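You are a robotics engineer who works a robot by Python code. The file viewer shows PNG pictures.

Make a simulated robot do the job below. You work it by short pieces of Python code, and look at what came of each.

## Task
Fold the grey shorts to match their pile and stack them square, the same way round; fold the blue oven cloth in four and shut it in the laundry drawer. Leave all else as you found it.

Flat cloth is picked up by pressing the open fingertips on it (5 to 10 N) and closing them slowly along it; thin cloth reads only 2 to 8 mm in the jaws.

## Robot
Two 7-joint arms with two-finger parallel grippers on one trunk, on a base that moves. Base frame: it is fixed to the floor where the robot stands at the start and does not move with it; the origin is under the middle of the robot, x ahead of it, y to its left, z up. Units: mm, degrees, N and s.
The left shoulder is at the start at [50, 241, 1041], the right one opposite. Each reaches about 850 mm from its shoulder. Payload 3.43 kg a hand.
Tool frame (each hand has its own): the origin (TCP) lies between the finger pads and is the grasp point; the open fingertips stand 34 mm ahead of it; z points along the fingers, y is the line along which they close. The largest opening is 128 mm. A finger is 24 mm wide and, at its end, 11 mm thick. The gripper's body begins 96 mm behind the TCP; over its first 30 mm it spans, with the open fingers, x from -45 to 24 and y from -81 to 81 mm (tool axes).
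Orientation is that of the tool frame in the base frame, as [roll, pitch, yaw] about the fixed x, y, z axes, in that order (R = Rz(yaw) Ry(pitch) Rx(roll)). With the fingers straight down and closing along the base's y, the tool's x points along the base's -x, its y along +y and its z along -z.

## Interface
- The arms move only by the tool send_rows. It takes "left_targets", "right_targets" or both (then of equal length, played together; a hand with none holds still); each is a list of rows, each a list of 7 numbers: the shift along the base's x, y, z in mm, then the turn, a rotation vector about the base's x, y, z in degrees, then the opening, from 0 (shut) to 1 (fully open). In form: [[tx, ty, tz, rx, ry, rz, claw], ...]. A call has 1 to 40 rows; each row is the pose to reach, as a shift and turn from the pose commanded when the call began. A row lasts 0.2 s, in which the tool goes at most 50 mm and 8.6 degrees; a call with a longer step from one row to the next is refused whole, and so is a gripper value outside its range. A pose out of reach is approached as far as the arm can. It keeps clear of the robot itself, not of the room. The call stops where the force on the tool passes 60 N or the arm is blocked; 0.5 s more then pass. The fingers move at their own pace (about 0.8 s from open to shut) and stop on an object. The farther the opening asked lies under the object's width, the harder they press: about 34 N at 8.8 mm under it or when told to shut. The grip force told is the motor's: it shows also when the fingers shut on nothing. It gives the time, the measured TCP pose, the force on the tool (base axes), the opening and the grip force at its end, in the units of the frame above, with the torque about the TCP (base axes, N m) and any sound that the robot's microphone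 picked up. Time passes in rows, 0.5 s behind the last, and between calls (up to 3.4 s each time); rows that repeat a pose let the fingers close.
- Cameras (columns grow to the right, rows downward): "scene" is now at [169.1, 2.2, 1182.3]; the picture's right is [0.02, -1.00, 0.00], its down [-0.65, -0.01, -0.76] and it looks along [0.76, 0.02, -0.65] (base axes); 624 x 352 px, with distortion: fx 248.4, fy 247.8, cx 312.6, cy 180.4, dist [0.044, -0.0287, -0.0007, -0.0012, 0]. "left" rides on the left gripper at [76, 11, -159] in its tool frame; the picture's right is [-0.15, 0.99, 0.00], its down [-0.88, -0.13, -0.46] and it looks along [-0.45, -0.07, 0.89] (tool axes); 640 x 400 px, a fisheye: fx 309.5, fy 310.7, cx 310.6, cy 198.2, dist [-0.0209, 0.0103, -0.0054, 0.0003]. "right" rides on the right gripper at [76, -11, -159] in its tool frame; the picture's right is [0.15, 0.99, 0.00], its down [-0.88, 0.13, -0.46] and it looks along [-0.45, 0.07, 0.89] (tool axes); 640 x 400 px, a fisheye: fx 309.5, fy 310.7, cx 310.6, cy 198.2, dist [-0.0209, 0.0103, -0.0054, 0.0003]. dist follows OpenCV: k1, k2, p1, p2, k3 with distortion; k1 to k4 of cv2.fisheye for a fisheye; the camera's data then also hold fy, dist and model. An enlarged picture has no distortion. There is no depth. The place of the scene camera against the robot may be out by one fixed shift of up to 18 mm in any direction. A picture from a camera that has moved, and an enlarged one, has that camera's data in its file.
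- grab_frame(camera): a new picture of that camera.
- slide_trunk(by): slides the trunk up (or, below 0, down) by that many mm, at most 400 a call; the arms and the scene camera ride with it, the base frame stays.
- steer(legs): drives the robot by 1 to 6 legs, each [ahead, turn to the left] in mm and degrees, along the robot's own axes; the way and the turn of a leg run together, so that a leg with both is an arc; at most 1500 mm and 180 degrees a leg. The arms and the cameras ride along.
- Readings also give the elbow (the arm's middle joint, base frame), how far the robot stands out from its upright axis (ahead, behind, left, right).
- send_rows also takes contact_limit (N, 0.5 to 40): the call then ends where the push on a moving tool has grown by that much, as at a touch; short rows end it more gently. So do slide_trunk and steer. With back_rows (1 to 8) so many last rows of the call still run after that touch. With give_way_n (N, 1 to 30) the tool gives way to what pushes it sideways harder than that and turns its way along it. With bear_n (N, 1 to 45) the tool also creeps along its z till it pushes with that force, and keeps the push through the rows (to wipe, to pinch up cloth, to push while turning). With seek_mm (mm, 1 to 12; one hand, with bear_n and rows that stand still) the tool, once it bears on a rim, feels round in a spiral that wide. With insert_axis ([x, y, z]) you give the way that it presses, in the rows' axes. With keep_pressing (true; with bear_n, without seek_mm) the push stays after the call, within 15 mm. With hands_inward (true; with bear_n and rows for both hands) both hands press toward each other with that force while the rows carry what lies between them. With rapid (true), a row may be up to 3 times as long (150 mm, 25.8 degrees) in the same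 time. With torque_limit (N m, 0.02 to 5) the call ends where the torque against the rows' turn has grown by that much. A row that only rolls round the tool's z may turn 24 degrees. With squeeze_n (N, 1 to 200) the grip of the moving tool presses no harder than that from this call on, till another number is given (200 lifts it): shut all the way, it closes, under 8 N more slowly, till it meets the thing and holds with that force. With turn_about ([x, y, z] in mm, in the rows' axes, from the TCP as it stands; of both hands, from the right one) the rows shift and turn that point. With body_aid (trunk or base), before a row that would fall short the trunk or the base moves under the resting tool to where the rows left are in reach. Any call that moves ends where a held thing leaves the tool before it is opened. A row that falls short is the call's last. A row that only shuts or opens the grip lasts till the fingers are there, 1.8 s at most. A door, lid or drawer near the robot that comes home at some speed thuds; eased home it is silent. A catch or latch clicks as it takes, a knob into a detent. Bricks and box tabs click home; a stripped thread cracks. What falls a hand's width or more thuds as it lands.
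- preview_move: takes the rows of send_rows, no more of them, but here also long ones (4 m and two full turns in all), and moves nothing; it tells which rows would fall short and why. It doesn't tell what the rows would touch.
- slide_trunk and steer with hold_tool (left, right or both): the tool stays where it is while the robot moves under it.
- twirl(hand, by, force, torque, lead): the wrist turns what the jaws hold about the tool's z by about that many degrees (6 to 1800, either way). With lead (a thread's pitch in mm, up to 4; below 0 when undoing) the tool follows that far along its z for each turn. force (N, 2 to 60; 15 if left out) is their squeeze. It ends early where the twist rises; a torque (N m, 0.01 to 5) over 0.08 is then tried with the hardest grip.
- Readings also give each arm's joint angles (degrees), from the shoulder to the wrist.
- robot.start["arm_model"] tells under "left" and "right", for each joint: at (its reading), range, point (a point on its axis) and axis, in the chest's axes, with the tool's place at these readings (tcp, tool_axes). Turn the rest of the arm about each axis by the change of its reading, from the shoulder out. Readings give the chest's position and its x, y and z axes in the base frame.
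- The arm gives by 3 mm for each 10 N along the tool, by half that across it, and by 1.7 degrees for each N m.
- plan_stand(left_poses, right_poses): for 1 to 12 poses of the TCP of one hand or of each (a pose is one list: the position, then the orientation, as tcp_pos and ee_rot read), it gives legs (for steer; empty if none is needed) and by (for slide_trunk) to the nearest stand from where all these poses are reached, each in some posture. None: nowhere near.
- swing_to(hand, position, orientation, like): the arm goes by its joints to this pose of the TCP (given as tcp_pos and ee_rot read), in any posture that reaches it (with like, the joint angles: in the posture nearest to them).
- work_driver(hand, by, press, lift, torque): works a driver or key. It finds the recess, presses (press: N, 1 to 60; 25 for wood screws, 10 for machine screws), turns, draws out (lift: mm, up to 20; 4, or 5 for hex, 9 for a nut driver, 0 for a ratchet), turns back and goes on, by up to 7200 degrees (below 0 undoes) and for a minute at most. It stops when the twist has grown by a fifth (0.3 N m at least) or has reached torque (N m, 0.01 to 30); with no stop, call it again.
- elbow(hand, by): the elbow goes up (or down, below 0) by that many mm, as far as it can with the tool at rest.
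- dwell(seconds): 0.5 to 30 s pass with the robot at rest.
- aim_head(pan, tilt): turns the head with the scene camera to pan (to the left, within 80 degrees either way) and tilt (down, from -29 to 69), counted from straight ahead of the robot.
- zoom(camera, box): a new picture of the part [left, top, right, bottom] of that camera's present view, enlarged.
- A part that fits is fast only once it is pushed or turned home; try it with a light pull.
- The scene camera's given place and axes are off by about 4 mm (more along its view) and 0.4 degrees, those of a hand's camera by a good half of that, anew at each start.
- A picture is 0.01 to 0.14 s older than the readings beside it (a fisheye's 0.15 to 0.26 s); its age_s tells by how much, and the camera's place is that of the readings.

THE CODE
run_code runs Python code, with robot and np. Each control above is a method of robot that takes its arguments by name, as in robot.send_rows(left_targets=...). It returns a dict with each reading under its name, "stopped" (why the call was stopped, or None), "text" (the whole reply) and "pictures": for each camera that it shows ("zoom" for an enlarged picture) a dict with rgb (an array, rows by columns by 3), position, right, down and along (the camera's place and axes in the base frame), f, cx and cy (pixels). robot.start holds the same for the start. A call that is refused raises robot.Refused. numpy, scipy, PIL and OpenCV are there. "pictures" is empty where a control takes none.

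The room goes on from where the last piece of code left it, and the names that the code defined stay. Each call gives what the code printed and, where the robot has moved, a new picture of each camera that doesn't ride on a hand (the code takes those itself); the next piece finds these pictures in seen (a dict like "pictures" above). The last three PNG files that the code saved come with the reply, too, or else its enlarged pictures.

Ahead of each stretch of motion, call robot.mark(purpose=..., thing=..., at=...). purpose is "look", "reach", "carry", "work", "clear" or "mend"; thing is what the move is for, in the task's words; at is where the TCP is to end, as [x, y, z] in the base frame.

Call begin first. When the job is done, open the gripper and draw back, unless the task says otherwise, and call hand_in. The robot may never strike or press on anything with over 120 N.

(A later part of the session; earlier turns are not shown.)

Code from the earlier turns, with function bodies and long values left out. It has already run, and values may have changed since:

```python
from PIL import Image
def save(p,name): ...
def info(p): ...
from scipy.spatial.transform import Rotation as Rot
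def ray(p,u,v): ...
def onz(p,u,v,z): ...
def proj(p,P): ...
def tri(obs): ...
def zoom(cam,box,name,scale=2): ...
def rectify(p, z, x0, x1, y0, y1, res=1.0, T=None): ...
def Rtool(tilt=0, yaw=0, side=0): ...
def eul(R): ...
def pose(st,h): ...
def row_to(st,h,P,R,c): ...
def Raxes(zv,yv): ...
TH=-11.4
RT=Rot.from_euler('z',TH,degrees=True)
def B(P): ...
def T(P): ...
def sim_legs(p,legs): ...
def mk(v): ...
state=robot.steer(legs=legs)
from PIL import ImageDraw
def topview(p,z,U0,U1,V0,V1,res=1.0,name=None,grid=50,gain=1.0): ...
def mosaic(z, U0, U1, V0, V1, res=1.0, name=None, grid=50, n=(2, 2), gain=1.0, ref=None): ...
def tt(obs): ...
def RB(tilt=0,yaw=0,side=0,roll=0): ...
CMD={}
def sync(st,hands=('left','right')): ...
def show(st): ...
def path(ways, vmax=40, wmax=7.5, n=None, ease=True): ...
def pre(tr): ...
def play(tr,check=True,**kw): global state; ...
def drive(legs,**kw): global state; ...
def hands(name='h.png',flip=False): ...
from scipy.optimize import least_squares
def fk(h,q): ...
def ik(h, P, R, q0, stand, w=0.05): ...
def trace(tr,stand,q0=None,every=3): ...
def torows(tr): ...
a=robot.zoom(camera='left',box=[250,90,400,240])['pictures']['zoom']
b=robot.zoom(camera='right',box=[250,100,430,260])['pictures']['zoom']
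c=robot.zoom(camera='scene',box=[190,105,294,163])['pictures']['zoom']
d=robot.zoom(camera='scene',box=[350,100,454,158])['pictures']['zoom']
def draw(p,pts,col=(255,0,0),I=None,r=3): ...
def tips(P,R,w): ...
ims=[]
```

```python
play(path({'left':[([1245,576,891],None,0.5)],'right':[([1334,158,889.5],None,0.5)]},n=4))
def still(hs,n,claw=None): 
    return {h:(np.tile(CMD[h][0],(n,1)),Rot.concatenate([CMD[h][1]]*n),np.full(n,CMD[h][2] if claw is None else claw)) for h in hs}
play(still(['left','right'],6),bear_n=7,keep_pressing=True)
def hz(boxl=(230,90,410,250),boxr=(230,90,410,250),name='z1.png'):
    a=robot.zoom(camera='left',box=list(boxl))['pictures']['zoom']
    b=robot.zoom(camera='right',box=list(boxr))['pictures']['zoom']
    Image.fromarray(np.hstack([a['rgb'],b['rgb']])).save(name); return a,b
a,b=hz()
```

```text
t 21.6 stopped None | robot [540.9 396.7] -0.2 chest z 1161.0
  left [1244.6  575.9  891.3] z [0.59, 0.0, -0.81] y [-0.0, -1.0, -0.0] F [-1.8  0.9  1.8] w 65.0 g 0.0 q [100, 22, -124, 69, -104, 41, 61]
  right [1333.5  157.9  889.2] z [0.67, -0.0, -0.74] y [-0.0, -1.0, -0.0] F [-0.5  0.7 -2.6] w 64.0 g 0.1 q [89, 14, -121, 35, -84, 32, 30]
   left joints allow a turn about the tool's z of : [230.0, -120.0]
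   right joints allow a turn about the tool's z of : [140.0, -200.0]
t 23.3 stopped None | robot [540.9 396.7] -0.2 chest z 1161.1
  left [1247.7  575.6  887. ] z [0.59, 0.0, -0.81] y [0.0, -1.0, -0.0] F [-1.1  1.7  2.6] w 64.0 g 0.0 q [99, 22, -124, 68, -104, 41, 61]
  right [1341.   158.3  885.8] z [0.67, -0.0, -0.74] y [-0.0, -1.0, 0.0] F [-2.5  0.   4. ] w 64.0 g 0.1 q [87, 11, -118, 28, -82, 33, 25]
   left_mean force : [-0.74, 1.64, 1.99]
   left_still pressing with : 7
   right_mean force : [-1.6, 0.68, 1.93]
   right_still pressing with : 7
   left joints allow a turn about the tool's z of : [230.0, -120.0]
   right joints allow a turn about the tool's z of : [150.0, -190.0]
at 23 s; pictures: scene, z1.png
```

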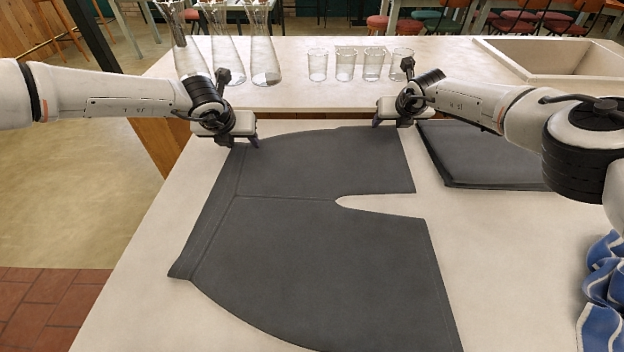

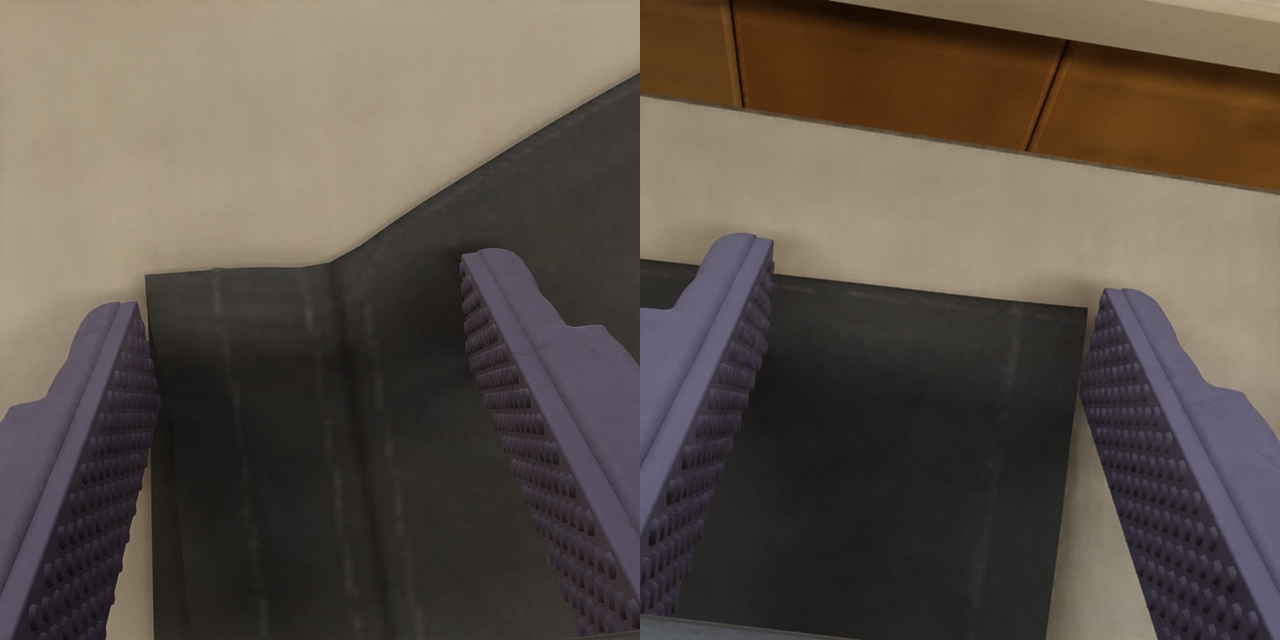

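```python
def pinch(shifts,n0=4,n=12,n1=3,force=8,**kw):
    tr={}
    for h,s in shifts.items():
        p,R,c=CMD[h]; f=np.r_[np.zeros(n0),np.linspace(0,1,n+1)[1:],np.ones(n1)]
        fs=np.r_[np.zeros(n0+1),np.linspace(0,1,n+1)[1:],np.ones(n1-1)]
        tr[h]=(p+fs[:,None]*B(s),Rot.concatenate([R]*len(f)),c*(1-f))
    return play(tr,bear_n=force,**kw)
robot.mark(purpose='work',thing='grey shorts, pinch the far corners',at=B([1341,184,885]).tolist())
pinch({'left':[0,-25,0],'right':[0,25,0]})
a,b=hz()
```

```text
t 27.6 stopped None | robot [540.9 396.7] -0.2 chest z 1161.1
  left [1252.4  552.5  886.3] z [0.59, 0.0, -0.8] y [0.0, -1.0, -0.0] F [-2.2  2.8  8.1] w 6.0 g 11.1 q [97, 18, -123, 65, -103, 42, 61]
  right [1347.2  180.5  885.4] z [0.68, -0.0, -0.73] y [-0.0, -1.0, 0.0] F [-0.2 -3.5  9.7] w 3.5 g 34.2 q [84, 5, -116, 19, -80, 34, 20]
   left_mean force : [-1.63, 3.12, 7.94]
   right_mean force : [-0.81, -3.2, 9.62]
   left joints allow a turn about the tool's z of : [230.0, -120.0]
   right joints allow a turn about the tool's z of : [150.0, -190.0]
at 28 s; pictures: scene, z1.png
```

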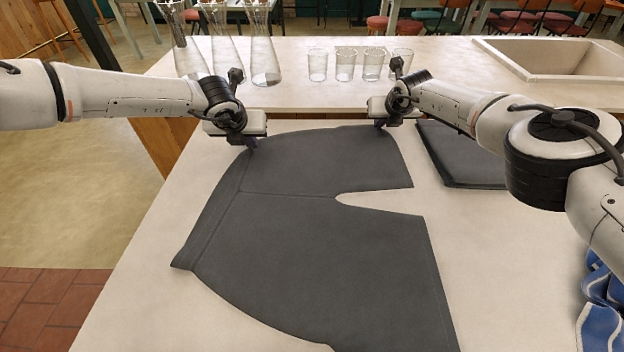

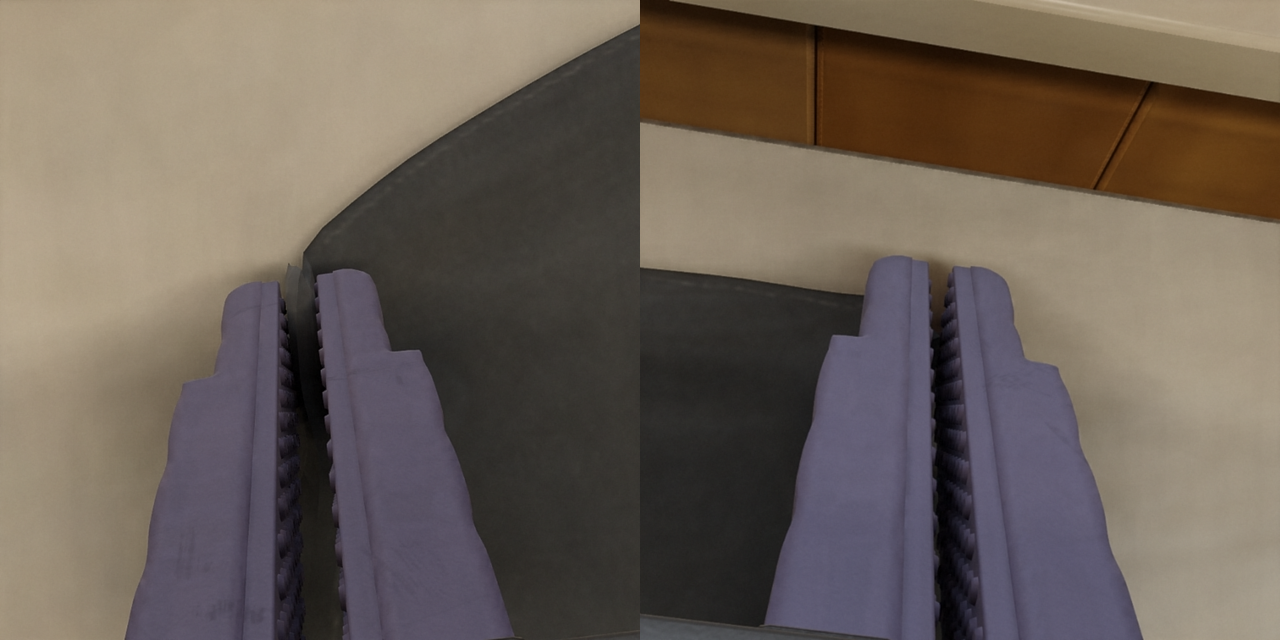

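```python
mosaic(852,700,1450,-50,780,1.0,'top.png',n=(3,3))
c=robot.zoom(camera='scene',box=[200,115,304,173])['pictures']['zoom']
d=robot.zoom(camera='scene',box=[335,105,439,163])['pictures']['zoom']
Image.fromarray(np.hstack([c['rgb'],d['rgb']])).save('z2.png')
```

```text
at 28 s; pictures: top.png, z2.png
```

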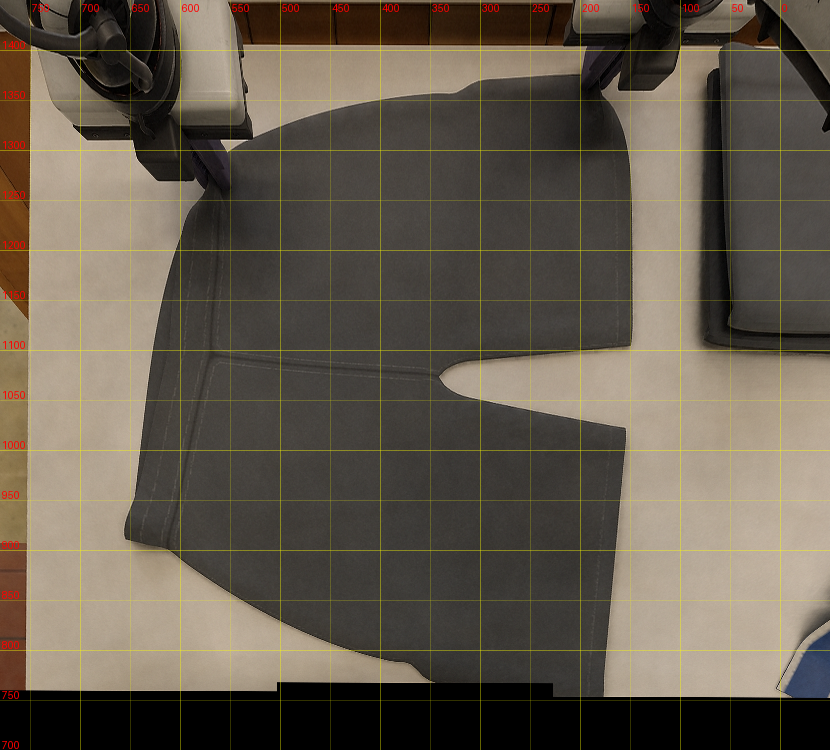

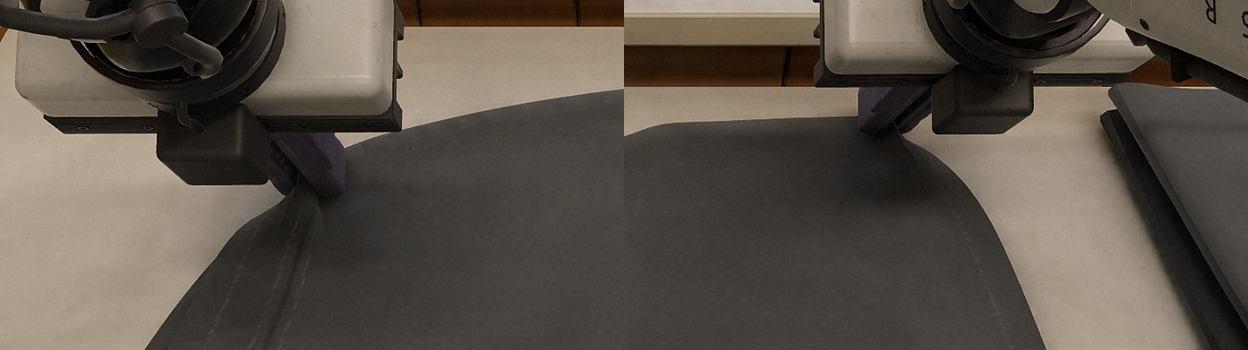

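```python
def tcpc(C,R,x=-11): return np.array(C,float)-T(R.apply([x,0,34]))
def RC(t,yaw=0): return RB(t,yaw,0,180)
robot.mark(purpose='work',thing='grey shorts, fold far leg onto near leg',at=B(tcpc([778,233,862],RC(58))).tolist())
tr=path({'left':[(tcpc([1250,555,900],RC(41)),RC(41),0),(tcpc([1209,566,958],RC(50)),RC(50),0)],
         'right':[(tcpc([1322,188,945],RC(46)),RC(46),0),(tcpc([1193,205,1068],RC(50)),RC(50),0)]},vmax=25)
play(tr)
L4,R4=hands()
```

```text
t 30.8 stopped None | robot [540.9 396.7] -0.2 chest z 1161.0
  left [1190.7  564.3  983. ] z [0.76, -0.01, -0.65] y [-0.0, -1.0, 0.0] F [-1.5 -0.6 -0.2] w 5.0 g 34.1 q [112, 32, -124, 99, -130, 50, 89]
  right [1171.7  206.7 1088.9] z [0.76, 0.01, -0.65] y [0.0, -1.0, -0.0] F [ 1.1  0.9 -1. ] w 3.2 g 33.2 q [125, 37, -121, 102, -113, 54, 75]
   left joints allow a turn about the tool's z of : [280.0, -130.0]
   right joints allow a turn about the tool's z of : [100.0, -250.0]
at 31 s; pictures: scene, h.png
```

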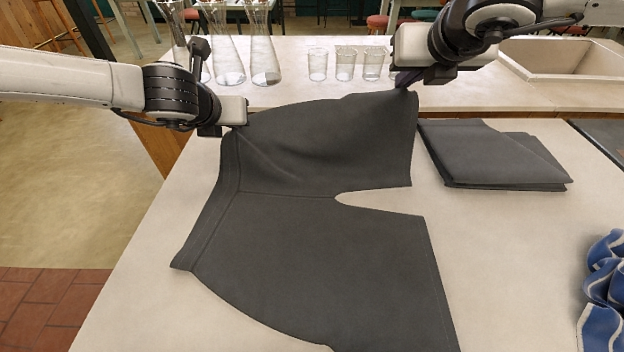

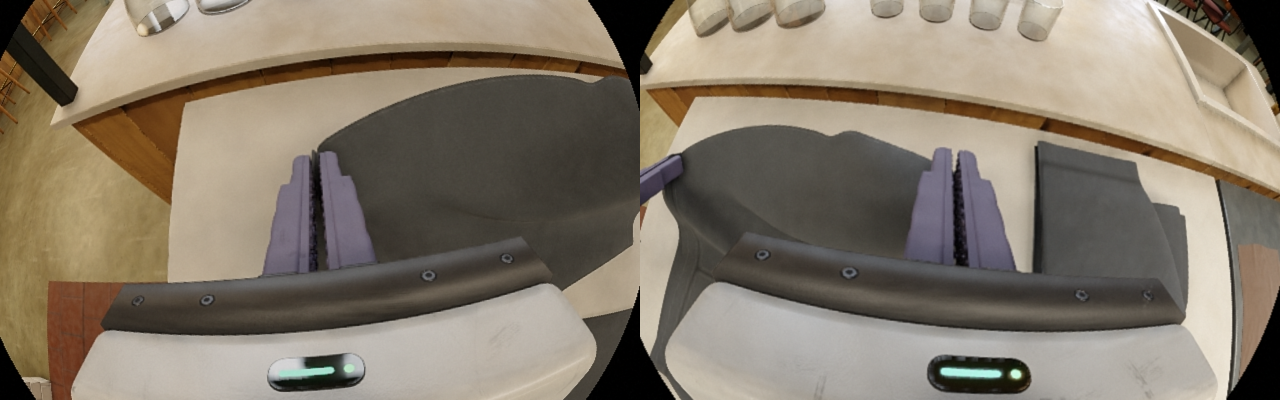

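```python
drive([[-220,0]])
L4,R4=hands()
z=zoom('scene',[170,60,470,260],'z1.png')
```

```text
t 33.3 stopped None | robot [322.5 398.2] -0.6 chest z 1161.0
  left [971.5 563.8 983. ] z [0.76, -0.01, -0.65] y [-0.01, -1.0, 0.0] F [-2.5  0.2  0.2] w 5.0 g 34.2 q [112, 32, -124, 99, -130, 50, 89]
  right [ 952.6  206.8 1089.5] z [0.76, 0.0, -0.65] y [0.0, -1.0, -0.0] F [ 0.7 -0.9 -1.4] w 3.2 g 34.3 q [125, 37, -121, 102, -113, 54, 75]
at 34 s; pictures: scene, h.png, z1.png
```

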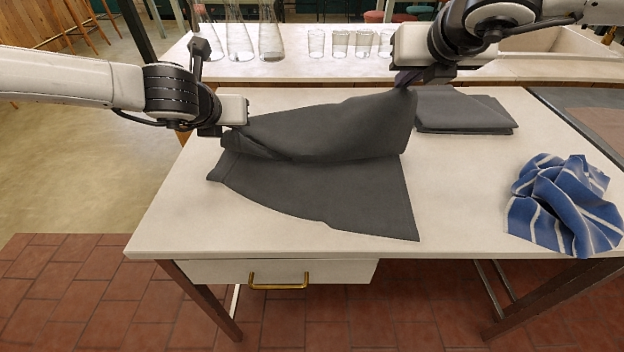

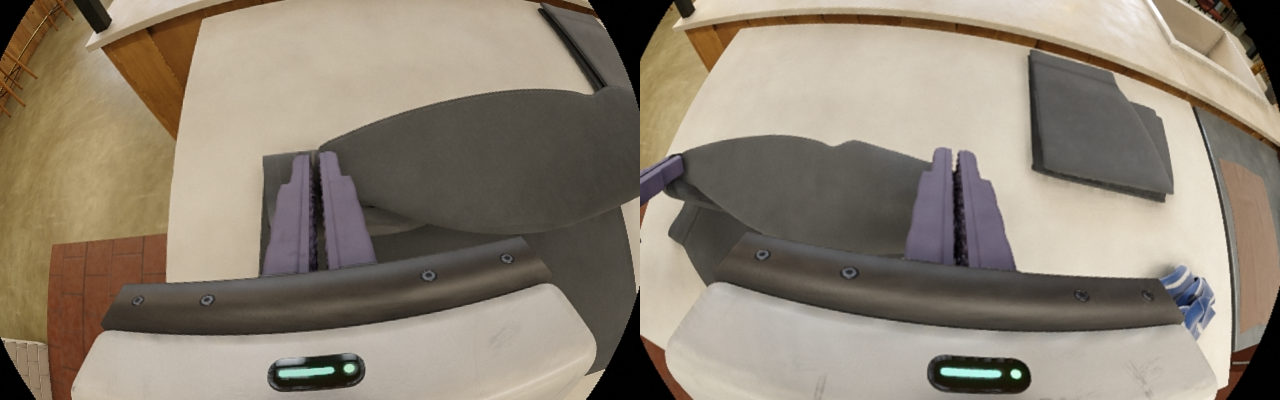

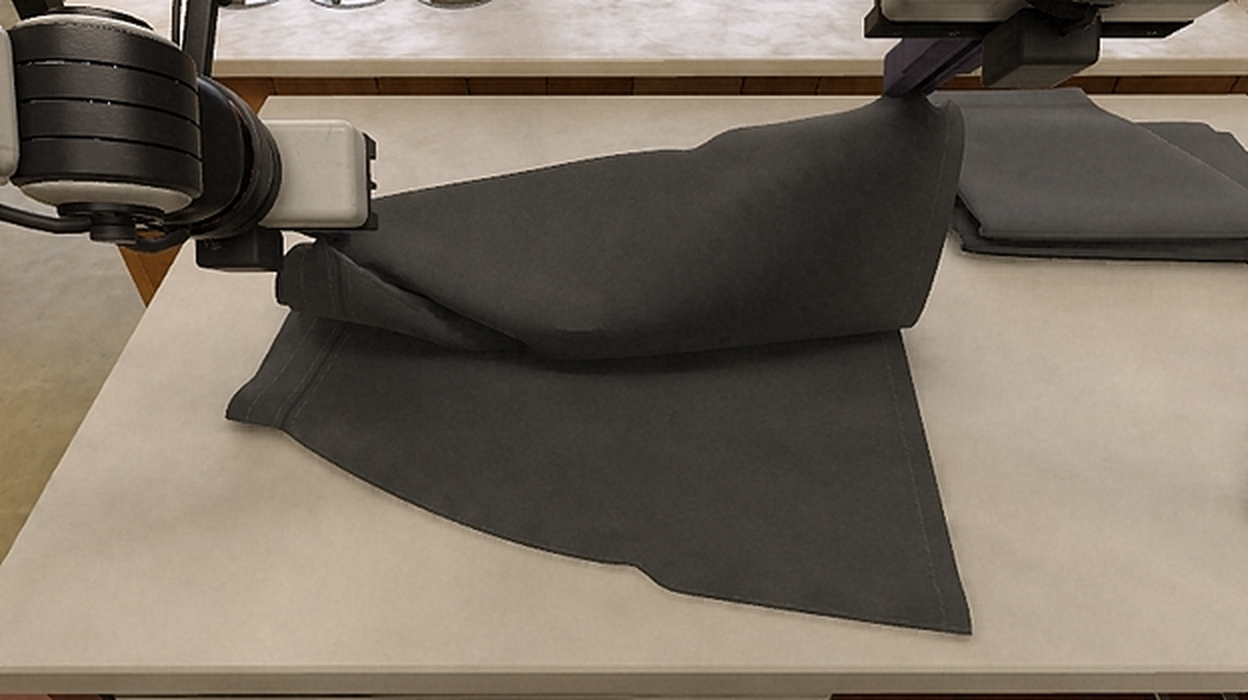

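```python
def stand(): 
    p=T(list(state['robot x, y, heading'][:2])+[0]); return (p[0],p[1],state['robot x, y, heading'][2]-TH,state['chest position'][2])
tr=path({'left':[(tcpc([965,570,962],RC(78)),RC(78),0),(tcpc([942,578,925],RC(76)),RC(76),0),(tcpc([940,582,890],RC(70)),RC(70),0)],
         'right':[(tcpc([905,215,1055],RC(85,4)),RC(85,4),0),(tcpc([825,226,975],RC(95,8)),RC(95,8),0),(tcpc([785,233,895],RC(88,10)),RC(88,10),0)]},vmax=22,wmax=6)
pre(tr); q=trace(tr,stand(),every=2)
```

```text
18 rows: left hand would fall short: row 6, 7, 8, 9, 10, 11, 12, 13, 14, 15, 16, 17, 18 (row 6: joint 3, 5 at its end (1 is at the shoulder); short by 6.0 mm and 5.0 degrees; another posture of the arm reaches the last pose; with body_aid the robot looks for a place from which the rows are in reach)
right hand would fall short: row 6, 7, 8, 9, 10, 11, 12, 13, 14, 15, 16, 17, 18 (row 6: joint 5 at its end (1 is at the shoulder); short by 11.0 mm and 5.0 degrees; another posture of the arm reaches the last
left 0 [969. 564. 983.] [ 112.   33. -125.  101. -134.   52.   93.] 0.0 0.0 elbow [303. 398.  89.]
left 2 [957. 566. 983.] [ 109.   36. -125.  108. -151.   57.  103.] 0.0 0.0 elbow [300. 411.  72.]
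left 4 [945. 567. 982.] [ 120.   24. -146.  113. -163.   60.  133.] 1.4 0.9 elbow [308. 356. 129.]
left 6 [935. 570. 980.] [ 118.   19. -146.  114. -163.   72.  137.] 10.8 6.3 elbow [321. 330. 123.]
left 8 [925. 572. 974.] [ 117.   18. -146.  116. -163.   74.  138.] 12.4 7.0 elbow [323. 329. 120.]
left 10 [916. 575. 960.] [ 115.   18. -146.  116. -163.   76.  138.] 13.7 7.7 elbow [326. 329. 113.]
left 12 [912. 578. 944.] [ 113.   18. -146.  116. -163.   76.  139.] 15.0 8.3 elbow [330. 327. 103.]
left 14 [911. 580. 930.] [ 112.   19. -146.  115. -163.   74.  137.] 13.7 7.8 elbow [330. 334.  97.]
left 16 [912. 582. 915.] [ 111.   20. -146.  114. -163.   71.  136.] 12.4 7.3 elbow [330. 339.  91.]
left 17 [912. 582. 912.] [ 111.   21. -146.  114. -163.   70.  136.] 12.2 7.2 elbow [331. 340.  89.]
right 0 [ 948.  207. 1089.] [ 125.   39. -121.  105. -117.   54.   78.] 0.0 0.0 elbow [ 263. -421.  137.]
right 2 [ 926.  208. 1087.] [ 122.   44. -121.  117. -139.   58.   93.] 0.0 0.0 elbow [ 255. -443.  117.]
right 4 [ 901.  210. 1080.] [ 116.   48. -122.  127. -162.   65.  105.] 0.0 0.0 elbow [ 253. -460.   88.]
right 6 [ 875.  212. 1070.] [ 134.   24. -146.  132. -163.   76.  137.] 15.3 7.9 elbow [ 270. -358.  186.]
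right 8 [ 847.  215. 1051.] [ 129.   17. -146.  136. -163.   90.  144.] 24.6 10.9 elbow [ 293. -320.  177.]
right 10 [ 817.  218. 1019.] [ 121.    9. -146.  138. -163.  105.  151.] 34.1 13.4 elbow [ 324. -279.  142.]
right 12 [791. 221. 984.] [ 113.    4. -146.  137. -163.  114.  154.] 42.6 16.2 elbow [ 342. -253.  105.]
right 14 [770. 224. 949.] [ 108.    4. -146.  138. -163.  114.  154.] 45.1 17.1 elbow [ 349. -249.   83.]
right 16 [755. 227. 915.] [ 104.    3. -146.  137. -163.  114.  154.] 47.6 18.2 elbow [ 356. -245.   57.]
right 17 [752. 227. 907.] [ 102.    3. -146.  136. -163.  114.  153.] 48.1 18.5 elbow [ 357. -244.   50.]
at 34 s; pictures: scene
```

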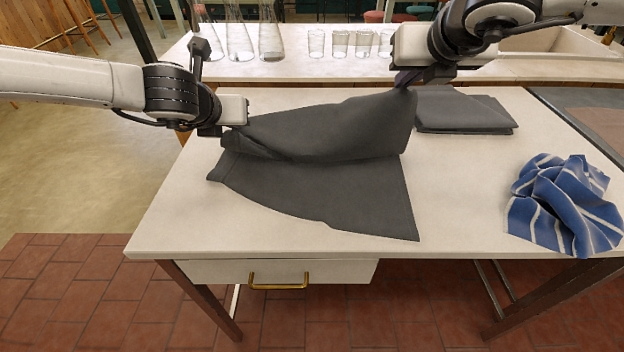

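```python
def sweep(h,P,R,q0,st,zs):
    Rc=Rot.from_euler('z',st[2],degrees=True)
    Pc=Rc.inv().apply(np.array(P,float)-[st[0],st[1],st[3]]); Rl=(Rc.inv()*RT.inv()*R).as_matrix()
    q=np.array(q0,float)
    for ez in zs:
        def f(x):
            p,r,pts=fk(h,x); return np.r_[p-Pc,4*np.degrees(Rot.from_matrix(r@Rl.T).as_rotvec()),0.3*(pts[3][2]-ez),0.01*(x-q)]
        q=least_squares(f,q).x
        print('  ',h,ez,q.round(),fk(h,q)[2][3].round())
for st in [stand(),(200,398,-0.6,1161),(322,398,-0.6,1041)]:
    print(st)
    sweep('left',tcpc([940,582,890],RC(70)),RC(70),[111,21,-146,114,-163,70,136],st,[100,50,0,-50,-100,-150,-200,-250])
    sweep('right',tcpc([785,233,895],RC(85,10)),RC(85,10),[111,21,-146,114,-163,70,136],st,[100,50,0,-50,-100,-150,-200,-250])
```

```text
(np.float64(322.45617237283324), np.float64(398.1916836131335), -0.5999999999999996, 1161.0)
   left 100 [ 113.   16. -158.  115. -175.   70.  152.] [334. 319. 100.]
   left 50 [ 104.   31. -143.  115. -180.   71.  133.] [319. 389.  50.]
   left 0 [  93.   40. -128.  115. -183.   71.  119.] [299. 428.   0.]
   left -50 [  79.   45. -111.  115. -186.   70.  107.] [276. 449. -50.]
   left -100 [  64.   48.  -92.  115. -188.   68.   95.] [ 250.  457. -100.]
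   left -150 [  48.   46.  -73.  115. -191.   66.   83.] [ 223.  451. -150.]
   left -200 [  33.   41.  -55.  115. -193.   64.   69.] [ 193.  431. -200.]
   left -250 [  20.   31.  -38.  115. -194.   61.   53.] [ 159.  390. -250.]
   right 100 [ 102.  -12. -178.  135. -179.  117.  181.] [ 351. -178.   41.]
   right 50 [ 100.  -12. -178.  134. -179.  119.  181.] [ 353. -178.   31.]
   right 0 [  94.   18. -163.  133. -207.  113.  146.] [ 347. -334.    0.]
   right -50 [  82.   40. -146.  133. -222.   99.  126.] [ 290. -432.  -50.]
   right -100 [  63.   53. -123.  133. -230.   85.  113.] [ 223. -479. -100.]
   right -150 [  34.   58.  -91.  133. -235.   71.  102.] [ 150. -494. -150.]
   right -200 [   2.   53.  -56.  133. -237.   55.   90.] [  70. -478. -200.]
   right -250 [ -20.   35.  -29.  133. -232.   35.   70.] [ -21. -411. -250.]
(200, 398, -0.6, 1161)
   left 100 [ 112.   -6. -177.   86. -170.   45.  175.] [344. 208.  95.]
   left 50 [ 103.   20. -145.   86. -174.   49.  137.] [342. 335.  50.]
   left 0 [  92.   30. -126.   86. -177.   51.  119.] [328. 380.   0.]
   left -50 [  80.   35. -107.   86. -179.   51.  104.] [311. 402. -50.]
   left -100 [  67.   36.  -88.   86. -182.   51.   89.] [ 293.  407. -100.]
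   left -150 [  54.   34.  -68.   86. -184.   50.   75.] [ 272.  398. -150.]
   left -200 [  42.   27.  -49.   86. -186.   49.   58.] [ 250.  370. -200.]
   left -250 [  31.   14.  -26.   86. -189.   47.   35.] [ 223.  305. -250.]
   right 100 [ 107.   -7. -178.  116. -184.   93.  179.] [ 350. -205.   73.]
   right 50 [ 103.   14. -164.  115. -197.   90.  158.] [ 349. -310.   50.]
   right 0 [  94.   33. -146.  115. -209.   82.  139.] [ 317. -400.    0.]
   right -50 [  81.   44. -128.  115. -215.   73.  125.] [ 280. -444.  -50.]
   right -100 [  64.   50. -107.  115. -219.   65.  114.] [ 240. -465. -100.]
   right -150 [  44.   51.  -83.  115. -222.   57.  103.] [ 198. -469. -150.]
   right -200 [  25.   47.  -60.  115. -222.   48.   90.] [ 154. -455. -200.]
   right -250 [   9.   37.  -39.  115. -218.   37.   72.] [ 107. -417. -250.]
(322, 398, -0.6, 1041)
   left 100 [ 117.   41. -132.  123. -164.   67.  115.] [273. 432. 100.]
   left 50 [ 105.   47. -117.  123. -165.   70.  104.] [270. 455.  50.]
   left 0 [  91.   50. -101.  123. -167.   72.   93.] [264. 466.   0.]
   left -50 [  76.   51.  -84.  123. -169.   74.   83.] [257. 468. -50.]
   left -100 [  61.   48.  -67.  123. -171.   76.   73.] [ 247.  459. -100.]
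   left -150 [  48.   43.  -52.  123. -174.   77.   62.] [ 236.  439. -150.]
   left -200 [  37.   34.  -38.  123. -178.   78.   49.] [ 223.  404. -200.]
   left -250 [  28.   20.  -25.  123. -183.   78.   32.] [ 205.  342. -250.]
   right 100 [ 116.   32. -156.  151. -201.  101.  135.] [ 298. -400.  100.]
   right 50 [ 107.   45. -146.  151. -206.   95.  121.] [ 272. -453.   50.]
   right 0 [  94.   55. -132.  151. -209.   89.  110.] [ 242. -486.    0.]
   right -50 [  75.   61. -112.  151. -211.   83.   99.] [ 209. -504.  -50.]
   right -100 [  50.   63.  -87.  151. -212.   77.   89.] [ 173. -508. -100.]
   right -150 [  26.   60.  -62.  151. -211.   71.   78.] [ 134. -500. -150.]
   right -200 [   8.   51.  -42.  151. -209.   64.   65.] [  92. -475. -200.]
   right -250 [  -5.   38.  -28.  151. -204.   57.   48.] [  45. -426. -250.]
at 34 s; pictures: none, as the robot has not moved
```

```python
for st in [stand(),(220,398,-0.6,1161),(220,398,-0.6,1041),(322,398,-0.6,1041)]:
    print(st)
    for h,C,sg in (('left',[940,582,890],1),('right',[785,233,895],-1)):
        o=[]
        for yaw in (0,10,20,30):
            q=np.array(state[h+'_joint angles']); best=None
            for t in range(30,101,5):
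                R=RC(t,sg*yaw); q2,e,a=ik(h,tcpc(C,R),R,q,st)
                if e<1 and a<0.5: best=(t,q2.round().astype(int).tolist()); q=q2
                else: break
            o.append((yaw,best))
        print(' ',h,o)
```

```text
(np.float64(322.45617237283324), np.float64(398.1916836131335), -0.5999999999999996, 1161.0)
  left [(0, (55, [100, 41, -123, 113, -157, 60, 104])), (10, (70, [107, 17, -146, 112, -163, 79, 142])), (20, (85, [95, 7, -146, 101, -163, 100, 148])), (30, (100, [82, -2, -146, 80, -162, 113, 147]))]
  right [(0, (55, [105, 37, -133, 142, -163, 85, 123])), (10, (70, [100, 13, -142, 136, -163, 110, 149])), (20, (75, [101, -3, -144, 128, -143, 114, 165])), (30, (75, [102, -8, -140, 121, -129, 113, 167]))]
(220, 398, -0.6, 1161)
  left [(0, (60, [89, 35, -111, 90, -160, 50, 95])), (10, (70, [100, 18, -139, 89, -163, 62, 131])), (20, (85, [92, 5, -145, 78, -163, 81, 142])), (30, (95, [81, -3, -142, 58, -163, 91, 138]))]
  right [(0, (60, [115, 23, -146, 124, -163, 67, 135])), (10, (70, [105, 16, -142, 120, -163, 89, 142])), (20, (90, [91, 1, -146, 105, -163, 113, 151])), (30, (90, [92, -7, -146, 96, -146, 113, 155]))]
(220, 398, -0.6, 1041)
  left [(0, (70, [97, 40, -108, 100, -162, 56, 94])), (10, (80, [113, 19, -141, 98, -163, 69, 132])), (20, (95, [104, 6, -145, 87, -163, 89, 141])), (30, (100, [96, 1, -140, 74, -162, 97, 134]))]
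  right [(0, (70, [114, 40, -125, 133, -163, 78, 114])), (10, (85, [117, 13, -143, 128, -163, 101, 144])), (20, (95, [111, 0, -145, 117, -153, 114, 152])), (30, (95, [112, -10, -145, 109, -135, 112, 156]))]
(322, 398, -0.6, 1041)
  left [(0, (70, [121, 38, -136, 123, -163, 66, 119])), (10, (80, [119, 21, -143, 121, -163, 85, 138])), (20, (95, [107, 9, -144, 110, -163, 107, 144])), (30, (100, [104, -1, -145, 99, -152, 113, 146]))]
  right [(0, (50, [131, 43, -122, 143, -125, 73, 107])), (10, (55, [132, 30, -124, 142, -126, 83, 126])), (20, (85, [122, -9, -139, 137, -129, 114, 169])), (30, (85, [124, -15, -137, 129, -114, 111, 170]))]
at 34 s; pictures: none, as the robot has not moved
```

```python
for (tl,yl,tr_,yr) in [(74,15,72,-14),(70,14,68,-13),(66,12,64,-12)]:
    tr=path({'left':[(tcpc([968,570,960],RC(tl+2,yl*.9)),RC(tl+2,yl*.9),0),(tcpc([942,578,928],RC(tl+2,yl)),RC(tl+2,yl),0),(tcpc([935,582,895],RC(tl,yl)),RC(tl,yl),0)],
         'right':[(tcpc([905,215,1055],RC(tr_+4,yr*.9)),RC(tr_+4,yr*.9),0),(tcpc([820,226,975],RC(tr_+4,yr)),RC(tr_+4,yr),0),(tcpc([780,233,900],RC(tr_,yr)),RC(tr_,yr),0)]},vmax=22,wmax=6)
    pre(tr)
```

```text
17 rows: every row is in reach
16 rows: every row is in reach
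15 rows: every row is in reach
at 34 s; pictures: scene
```

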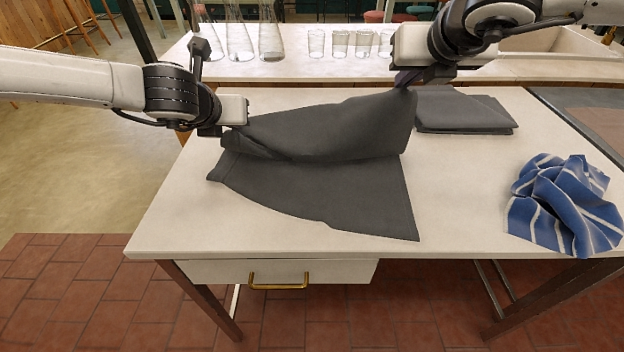

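```python
tl,yl,tr_,yr=74,15,72,-14
tr=path({'left':[(tcpc([968,570,960],RC(tl+2,yl*.9)),RC(tl+2,yl*.9),0),(tcpc([942,578,928],RC(tl+2,yl)),RC(tl+2,yl),0),(tcpc([935,582,895],RC(tl,yl)),RC(tl,yl),0)],
     'right':[(tcpc([875,215,1060],RC(tr_+4,yr*.9)),RC(tr_+4,yr*.9),0),(tcpc([803,226,975],RC(tr_+4,yr)),RC(tr_+4,yr),0),(tcpc([780,233,905],RC(tr_,yr)),RC(tr_,yr),0)]},vmax=22,wmax=6)
play(tr)
L4,R4=hands()
z=zoom('scene',[170,90,470,270],'z1.png')
```

```text
t 37.3 stopped None | robot [318.3 396. ] -0.5 chest z 1160.1
  left [905.8 574.2 914.3] z [0.93, 0.25, -0.27] y [0.26, -0.97, -0.0] F [-1.2 -1.5  2.3] w 5.0 g 34.0 q [101, 17, -141, 110, -164, 88, 140]
  right [751.4 239.9 925.6] z [0.92, -0.23, -0.31] y [-0.24, -0.97, 0.0] F [-0.1 -0.  -0.9] w 3.2 g 33.8 q [99, 8, -139, 135, -155, 115, 152]
   left joints allow a turn about the tool's z of : [310.0, -30.0]
   right joints allow a turn about the tool's z of : [20.0, -340.0]
at 38 s; pictures: scene, h.png, z1.png
```

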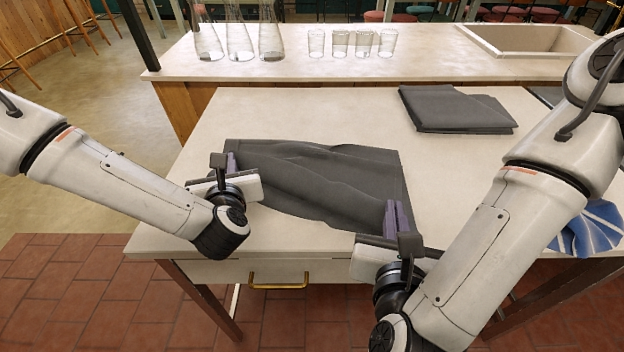

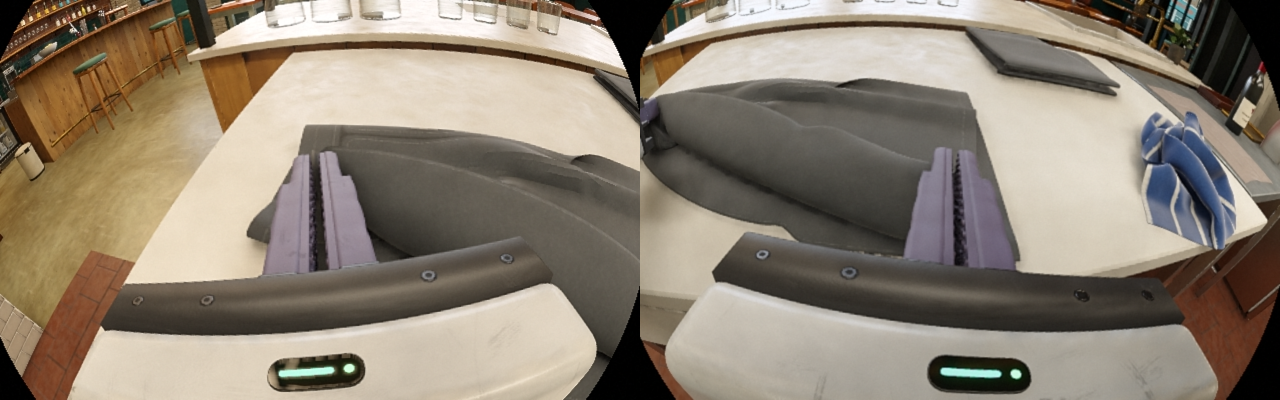

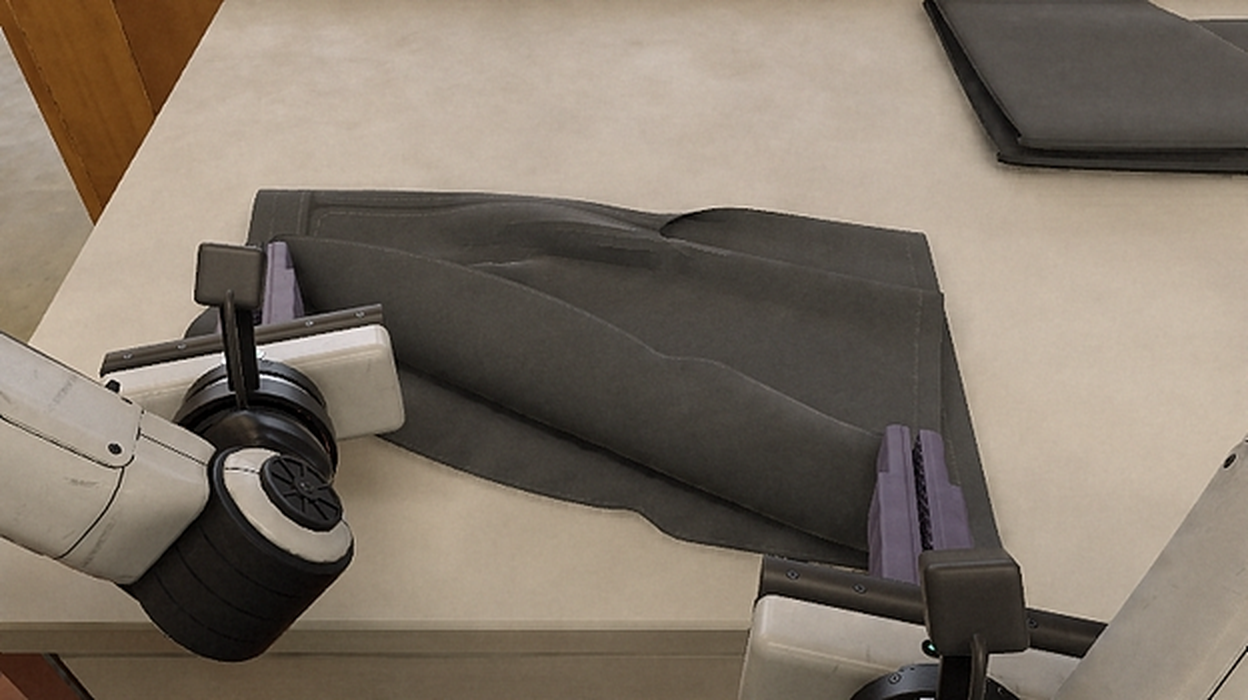

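```python
mosaic(855,680,1200,50,780,0.6,'top.png',n=(2,3),gain=1.4)
a=robot.zoom(camera='left',box=[200,60,640,330])['pictures']['zoom']
b=robot.zoom(camera='right',box=[0,40,440,300])['pictures']['zoom']
Image.fromarray(np.clip(np.hstack([a['rgb'],b['rgb']])*1.4,0,255).astype(np.uint8)).save('z2.png')
```

```text
at 38 s; pictures: top.png, z2.png
```

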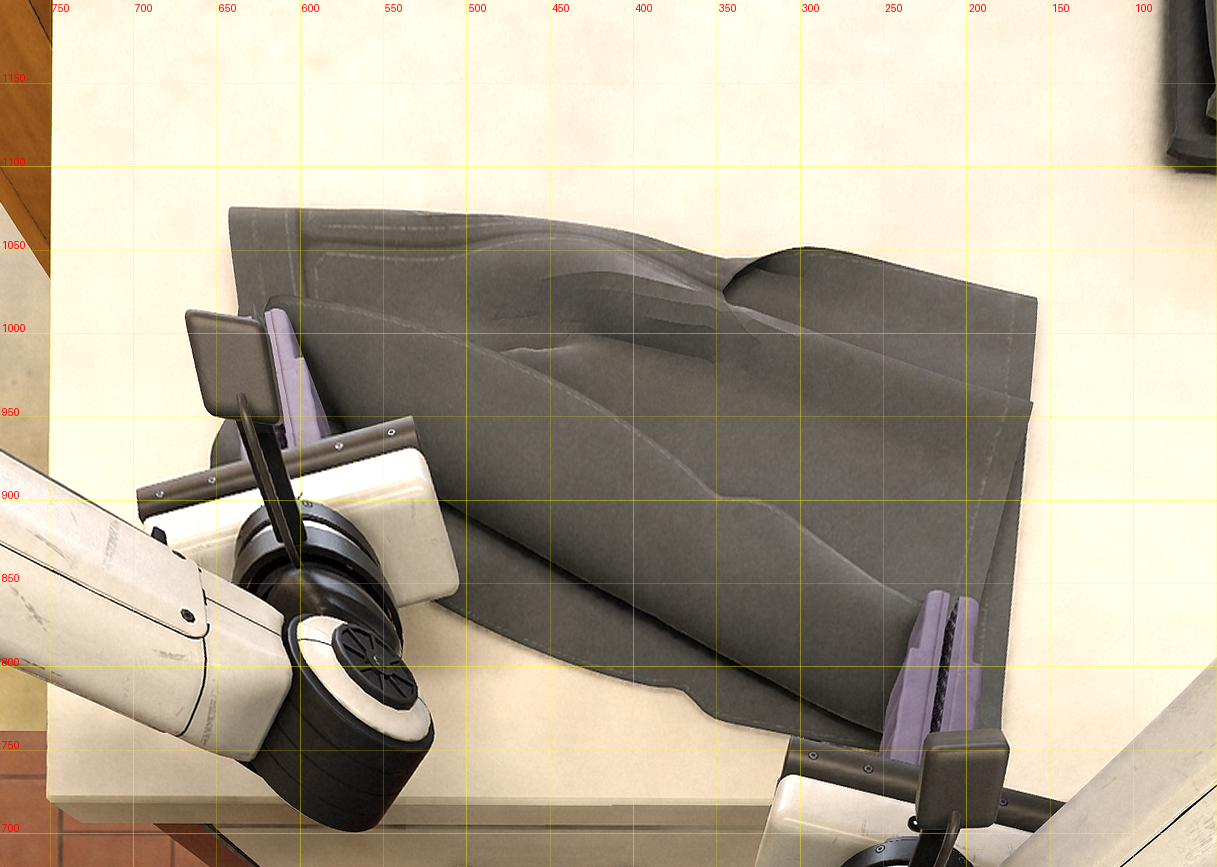

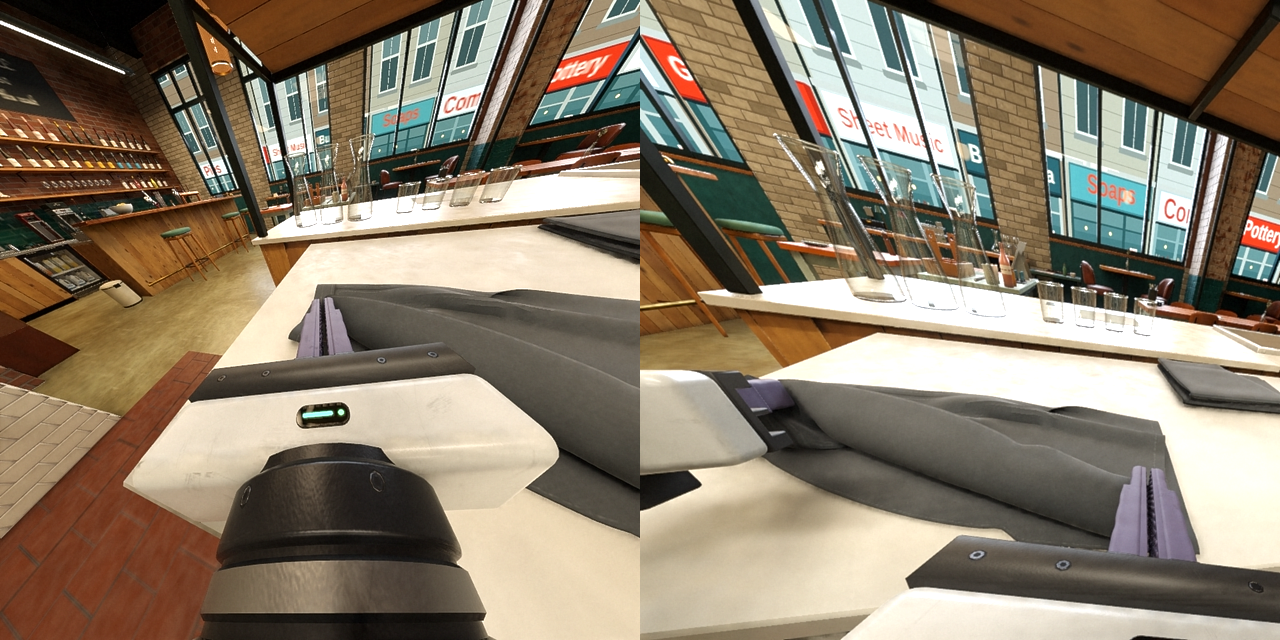

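```python
robot.mark(purpose='mend',thing='grey shorts, line the upper leg up with the lower',at=B(tcpc([850,230,900],RC(72,-12))).tolist())
tr=path({'left':[(tcpc([955,580,925],RC(76,15)),RC(76,15),0),(tcpc([1005,576,945],RC(78,15)),RC(78,15),0)],
     'right':[(tcpc([840,230,995],RC(76,-14)),RC(76,-14),0),(tcpc([945,222,1030],RC(78,-14)),RC(78,-14),0)]},vmax=25,wmax=6)
play(tr)
L4,R4=hands()
z=zoom('scene',[170,80,470,260],'z1.png')
```

```text
t 40.3 stopped None | robot [318.3 396. ] -0.5 chest z 1161.1
  left [974.7 568.  962.9] z [0.94, 0.25, -0.21] y [0.26, -0.97, 0.0] F [-2.1  0.3  1.5] w 5.0 g 34.0 q [104, 15, -138, 98, -162, 79, 134]
  right [ 914.6  229.8 1047.9] z [0.95, -0.24, -0.2] y [-0.24, -0.97, -0.0] F [-0.8  0.4 -2.7] w 3.0 g 34.3 q [118, 19, -135, 117, -154, 86, 132]
   left joints allow a turn about the tool's z of : [310.0, -40.0]
   right joints allow a turn about the tool's z of : [50.0, -310.0]
at 41 s; pictures: scene, h.png, z1.png
```

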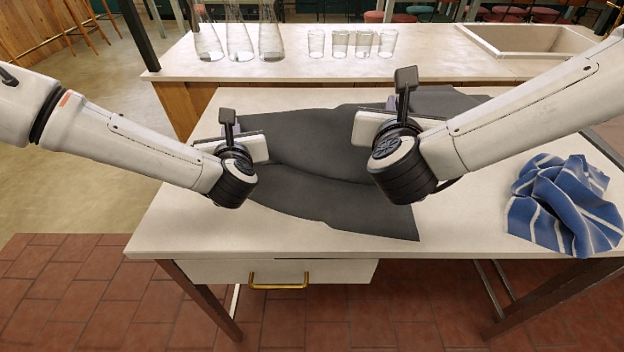

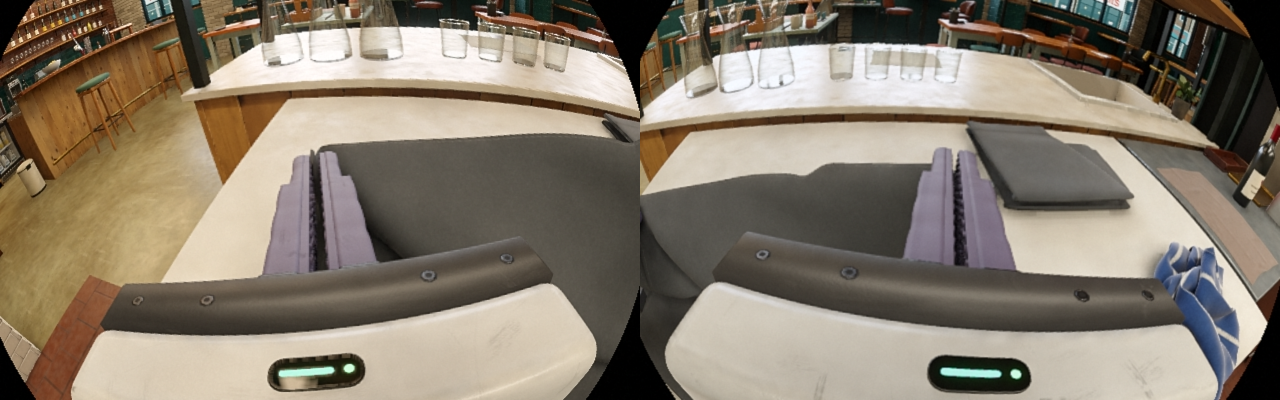

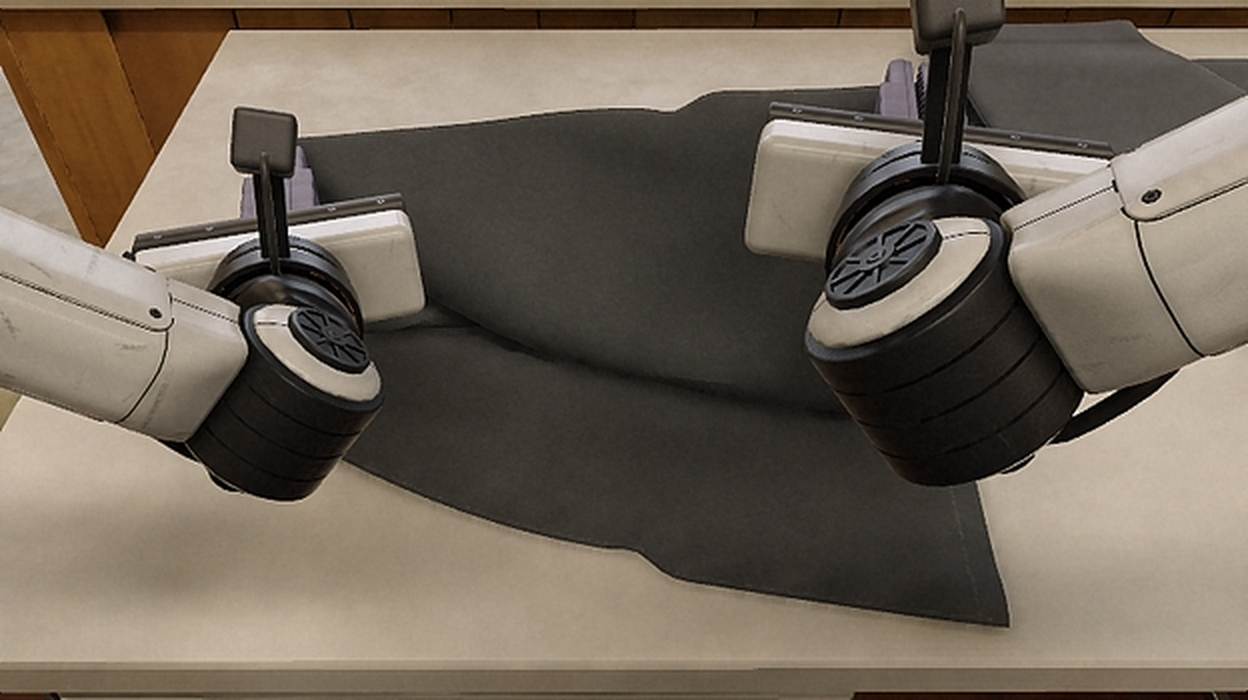

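```python
tr=path({'left':[(tcpc([1060,570,980],RC(80,13)),RC(80,13),0),(tcpc([1118,562,1000],RC(80,12)),RC(80,12),0)],
     'right':[(tcpc([1000,218,1105],RC(80,-12)),RC(80,-12),0),(tcpc([1075,212,1135],RC(82,-10)),RC(82,-10),0)]},vmax=25,wmax=6)
play(tr)
L4,R4=hands()
z=zoom('scene',[170,60,470,240],'z1.png')
```

```text
t 43.0 stopped None | robot [318.3 396. ] -0.5 chest z 1161.3
  left [1087.   555.1 1016.2] z [0.96, 0.2, -0.18] y [0.21, -0.98, 0.0] F [-1.7 -0.1  2.1] w 5.0 g 34.2 q [103, 10, -135, 72, -159, 58, 124]
  right [1043.5  217.9 1150.2] z [0.98, -0.17, -0.14] y [-0.17, -0.99, -0.0] F [-0.2 -0.5 -1.1] w 3.0 g 34.5 q [120, 21, -130, 91, -153, 60, 114]
   left joints allow a turn about the tool's z of : [300.0, -50.0]
   right joints allow a turn about the tool's z of : [80.0, -300.0]
at 43 s; pictures: scene, h.png, z1.png
```

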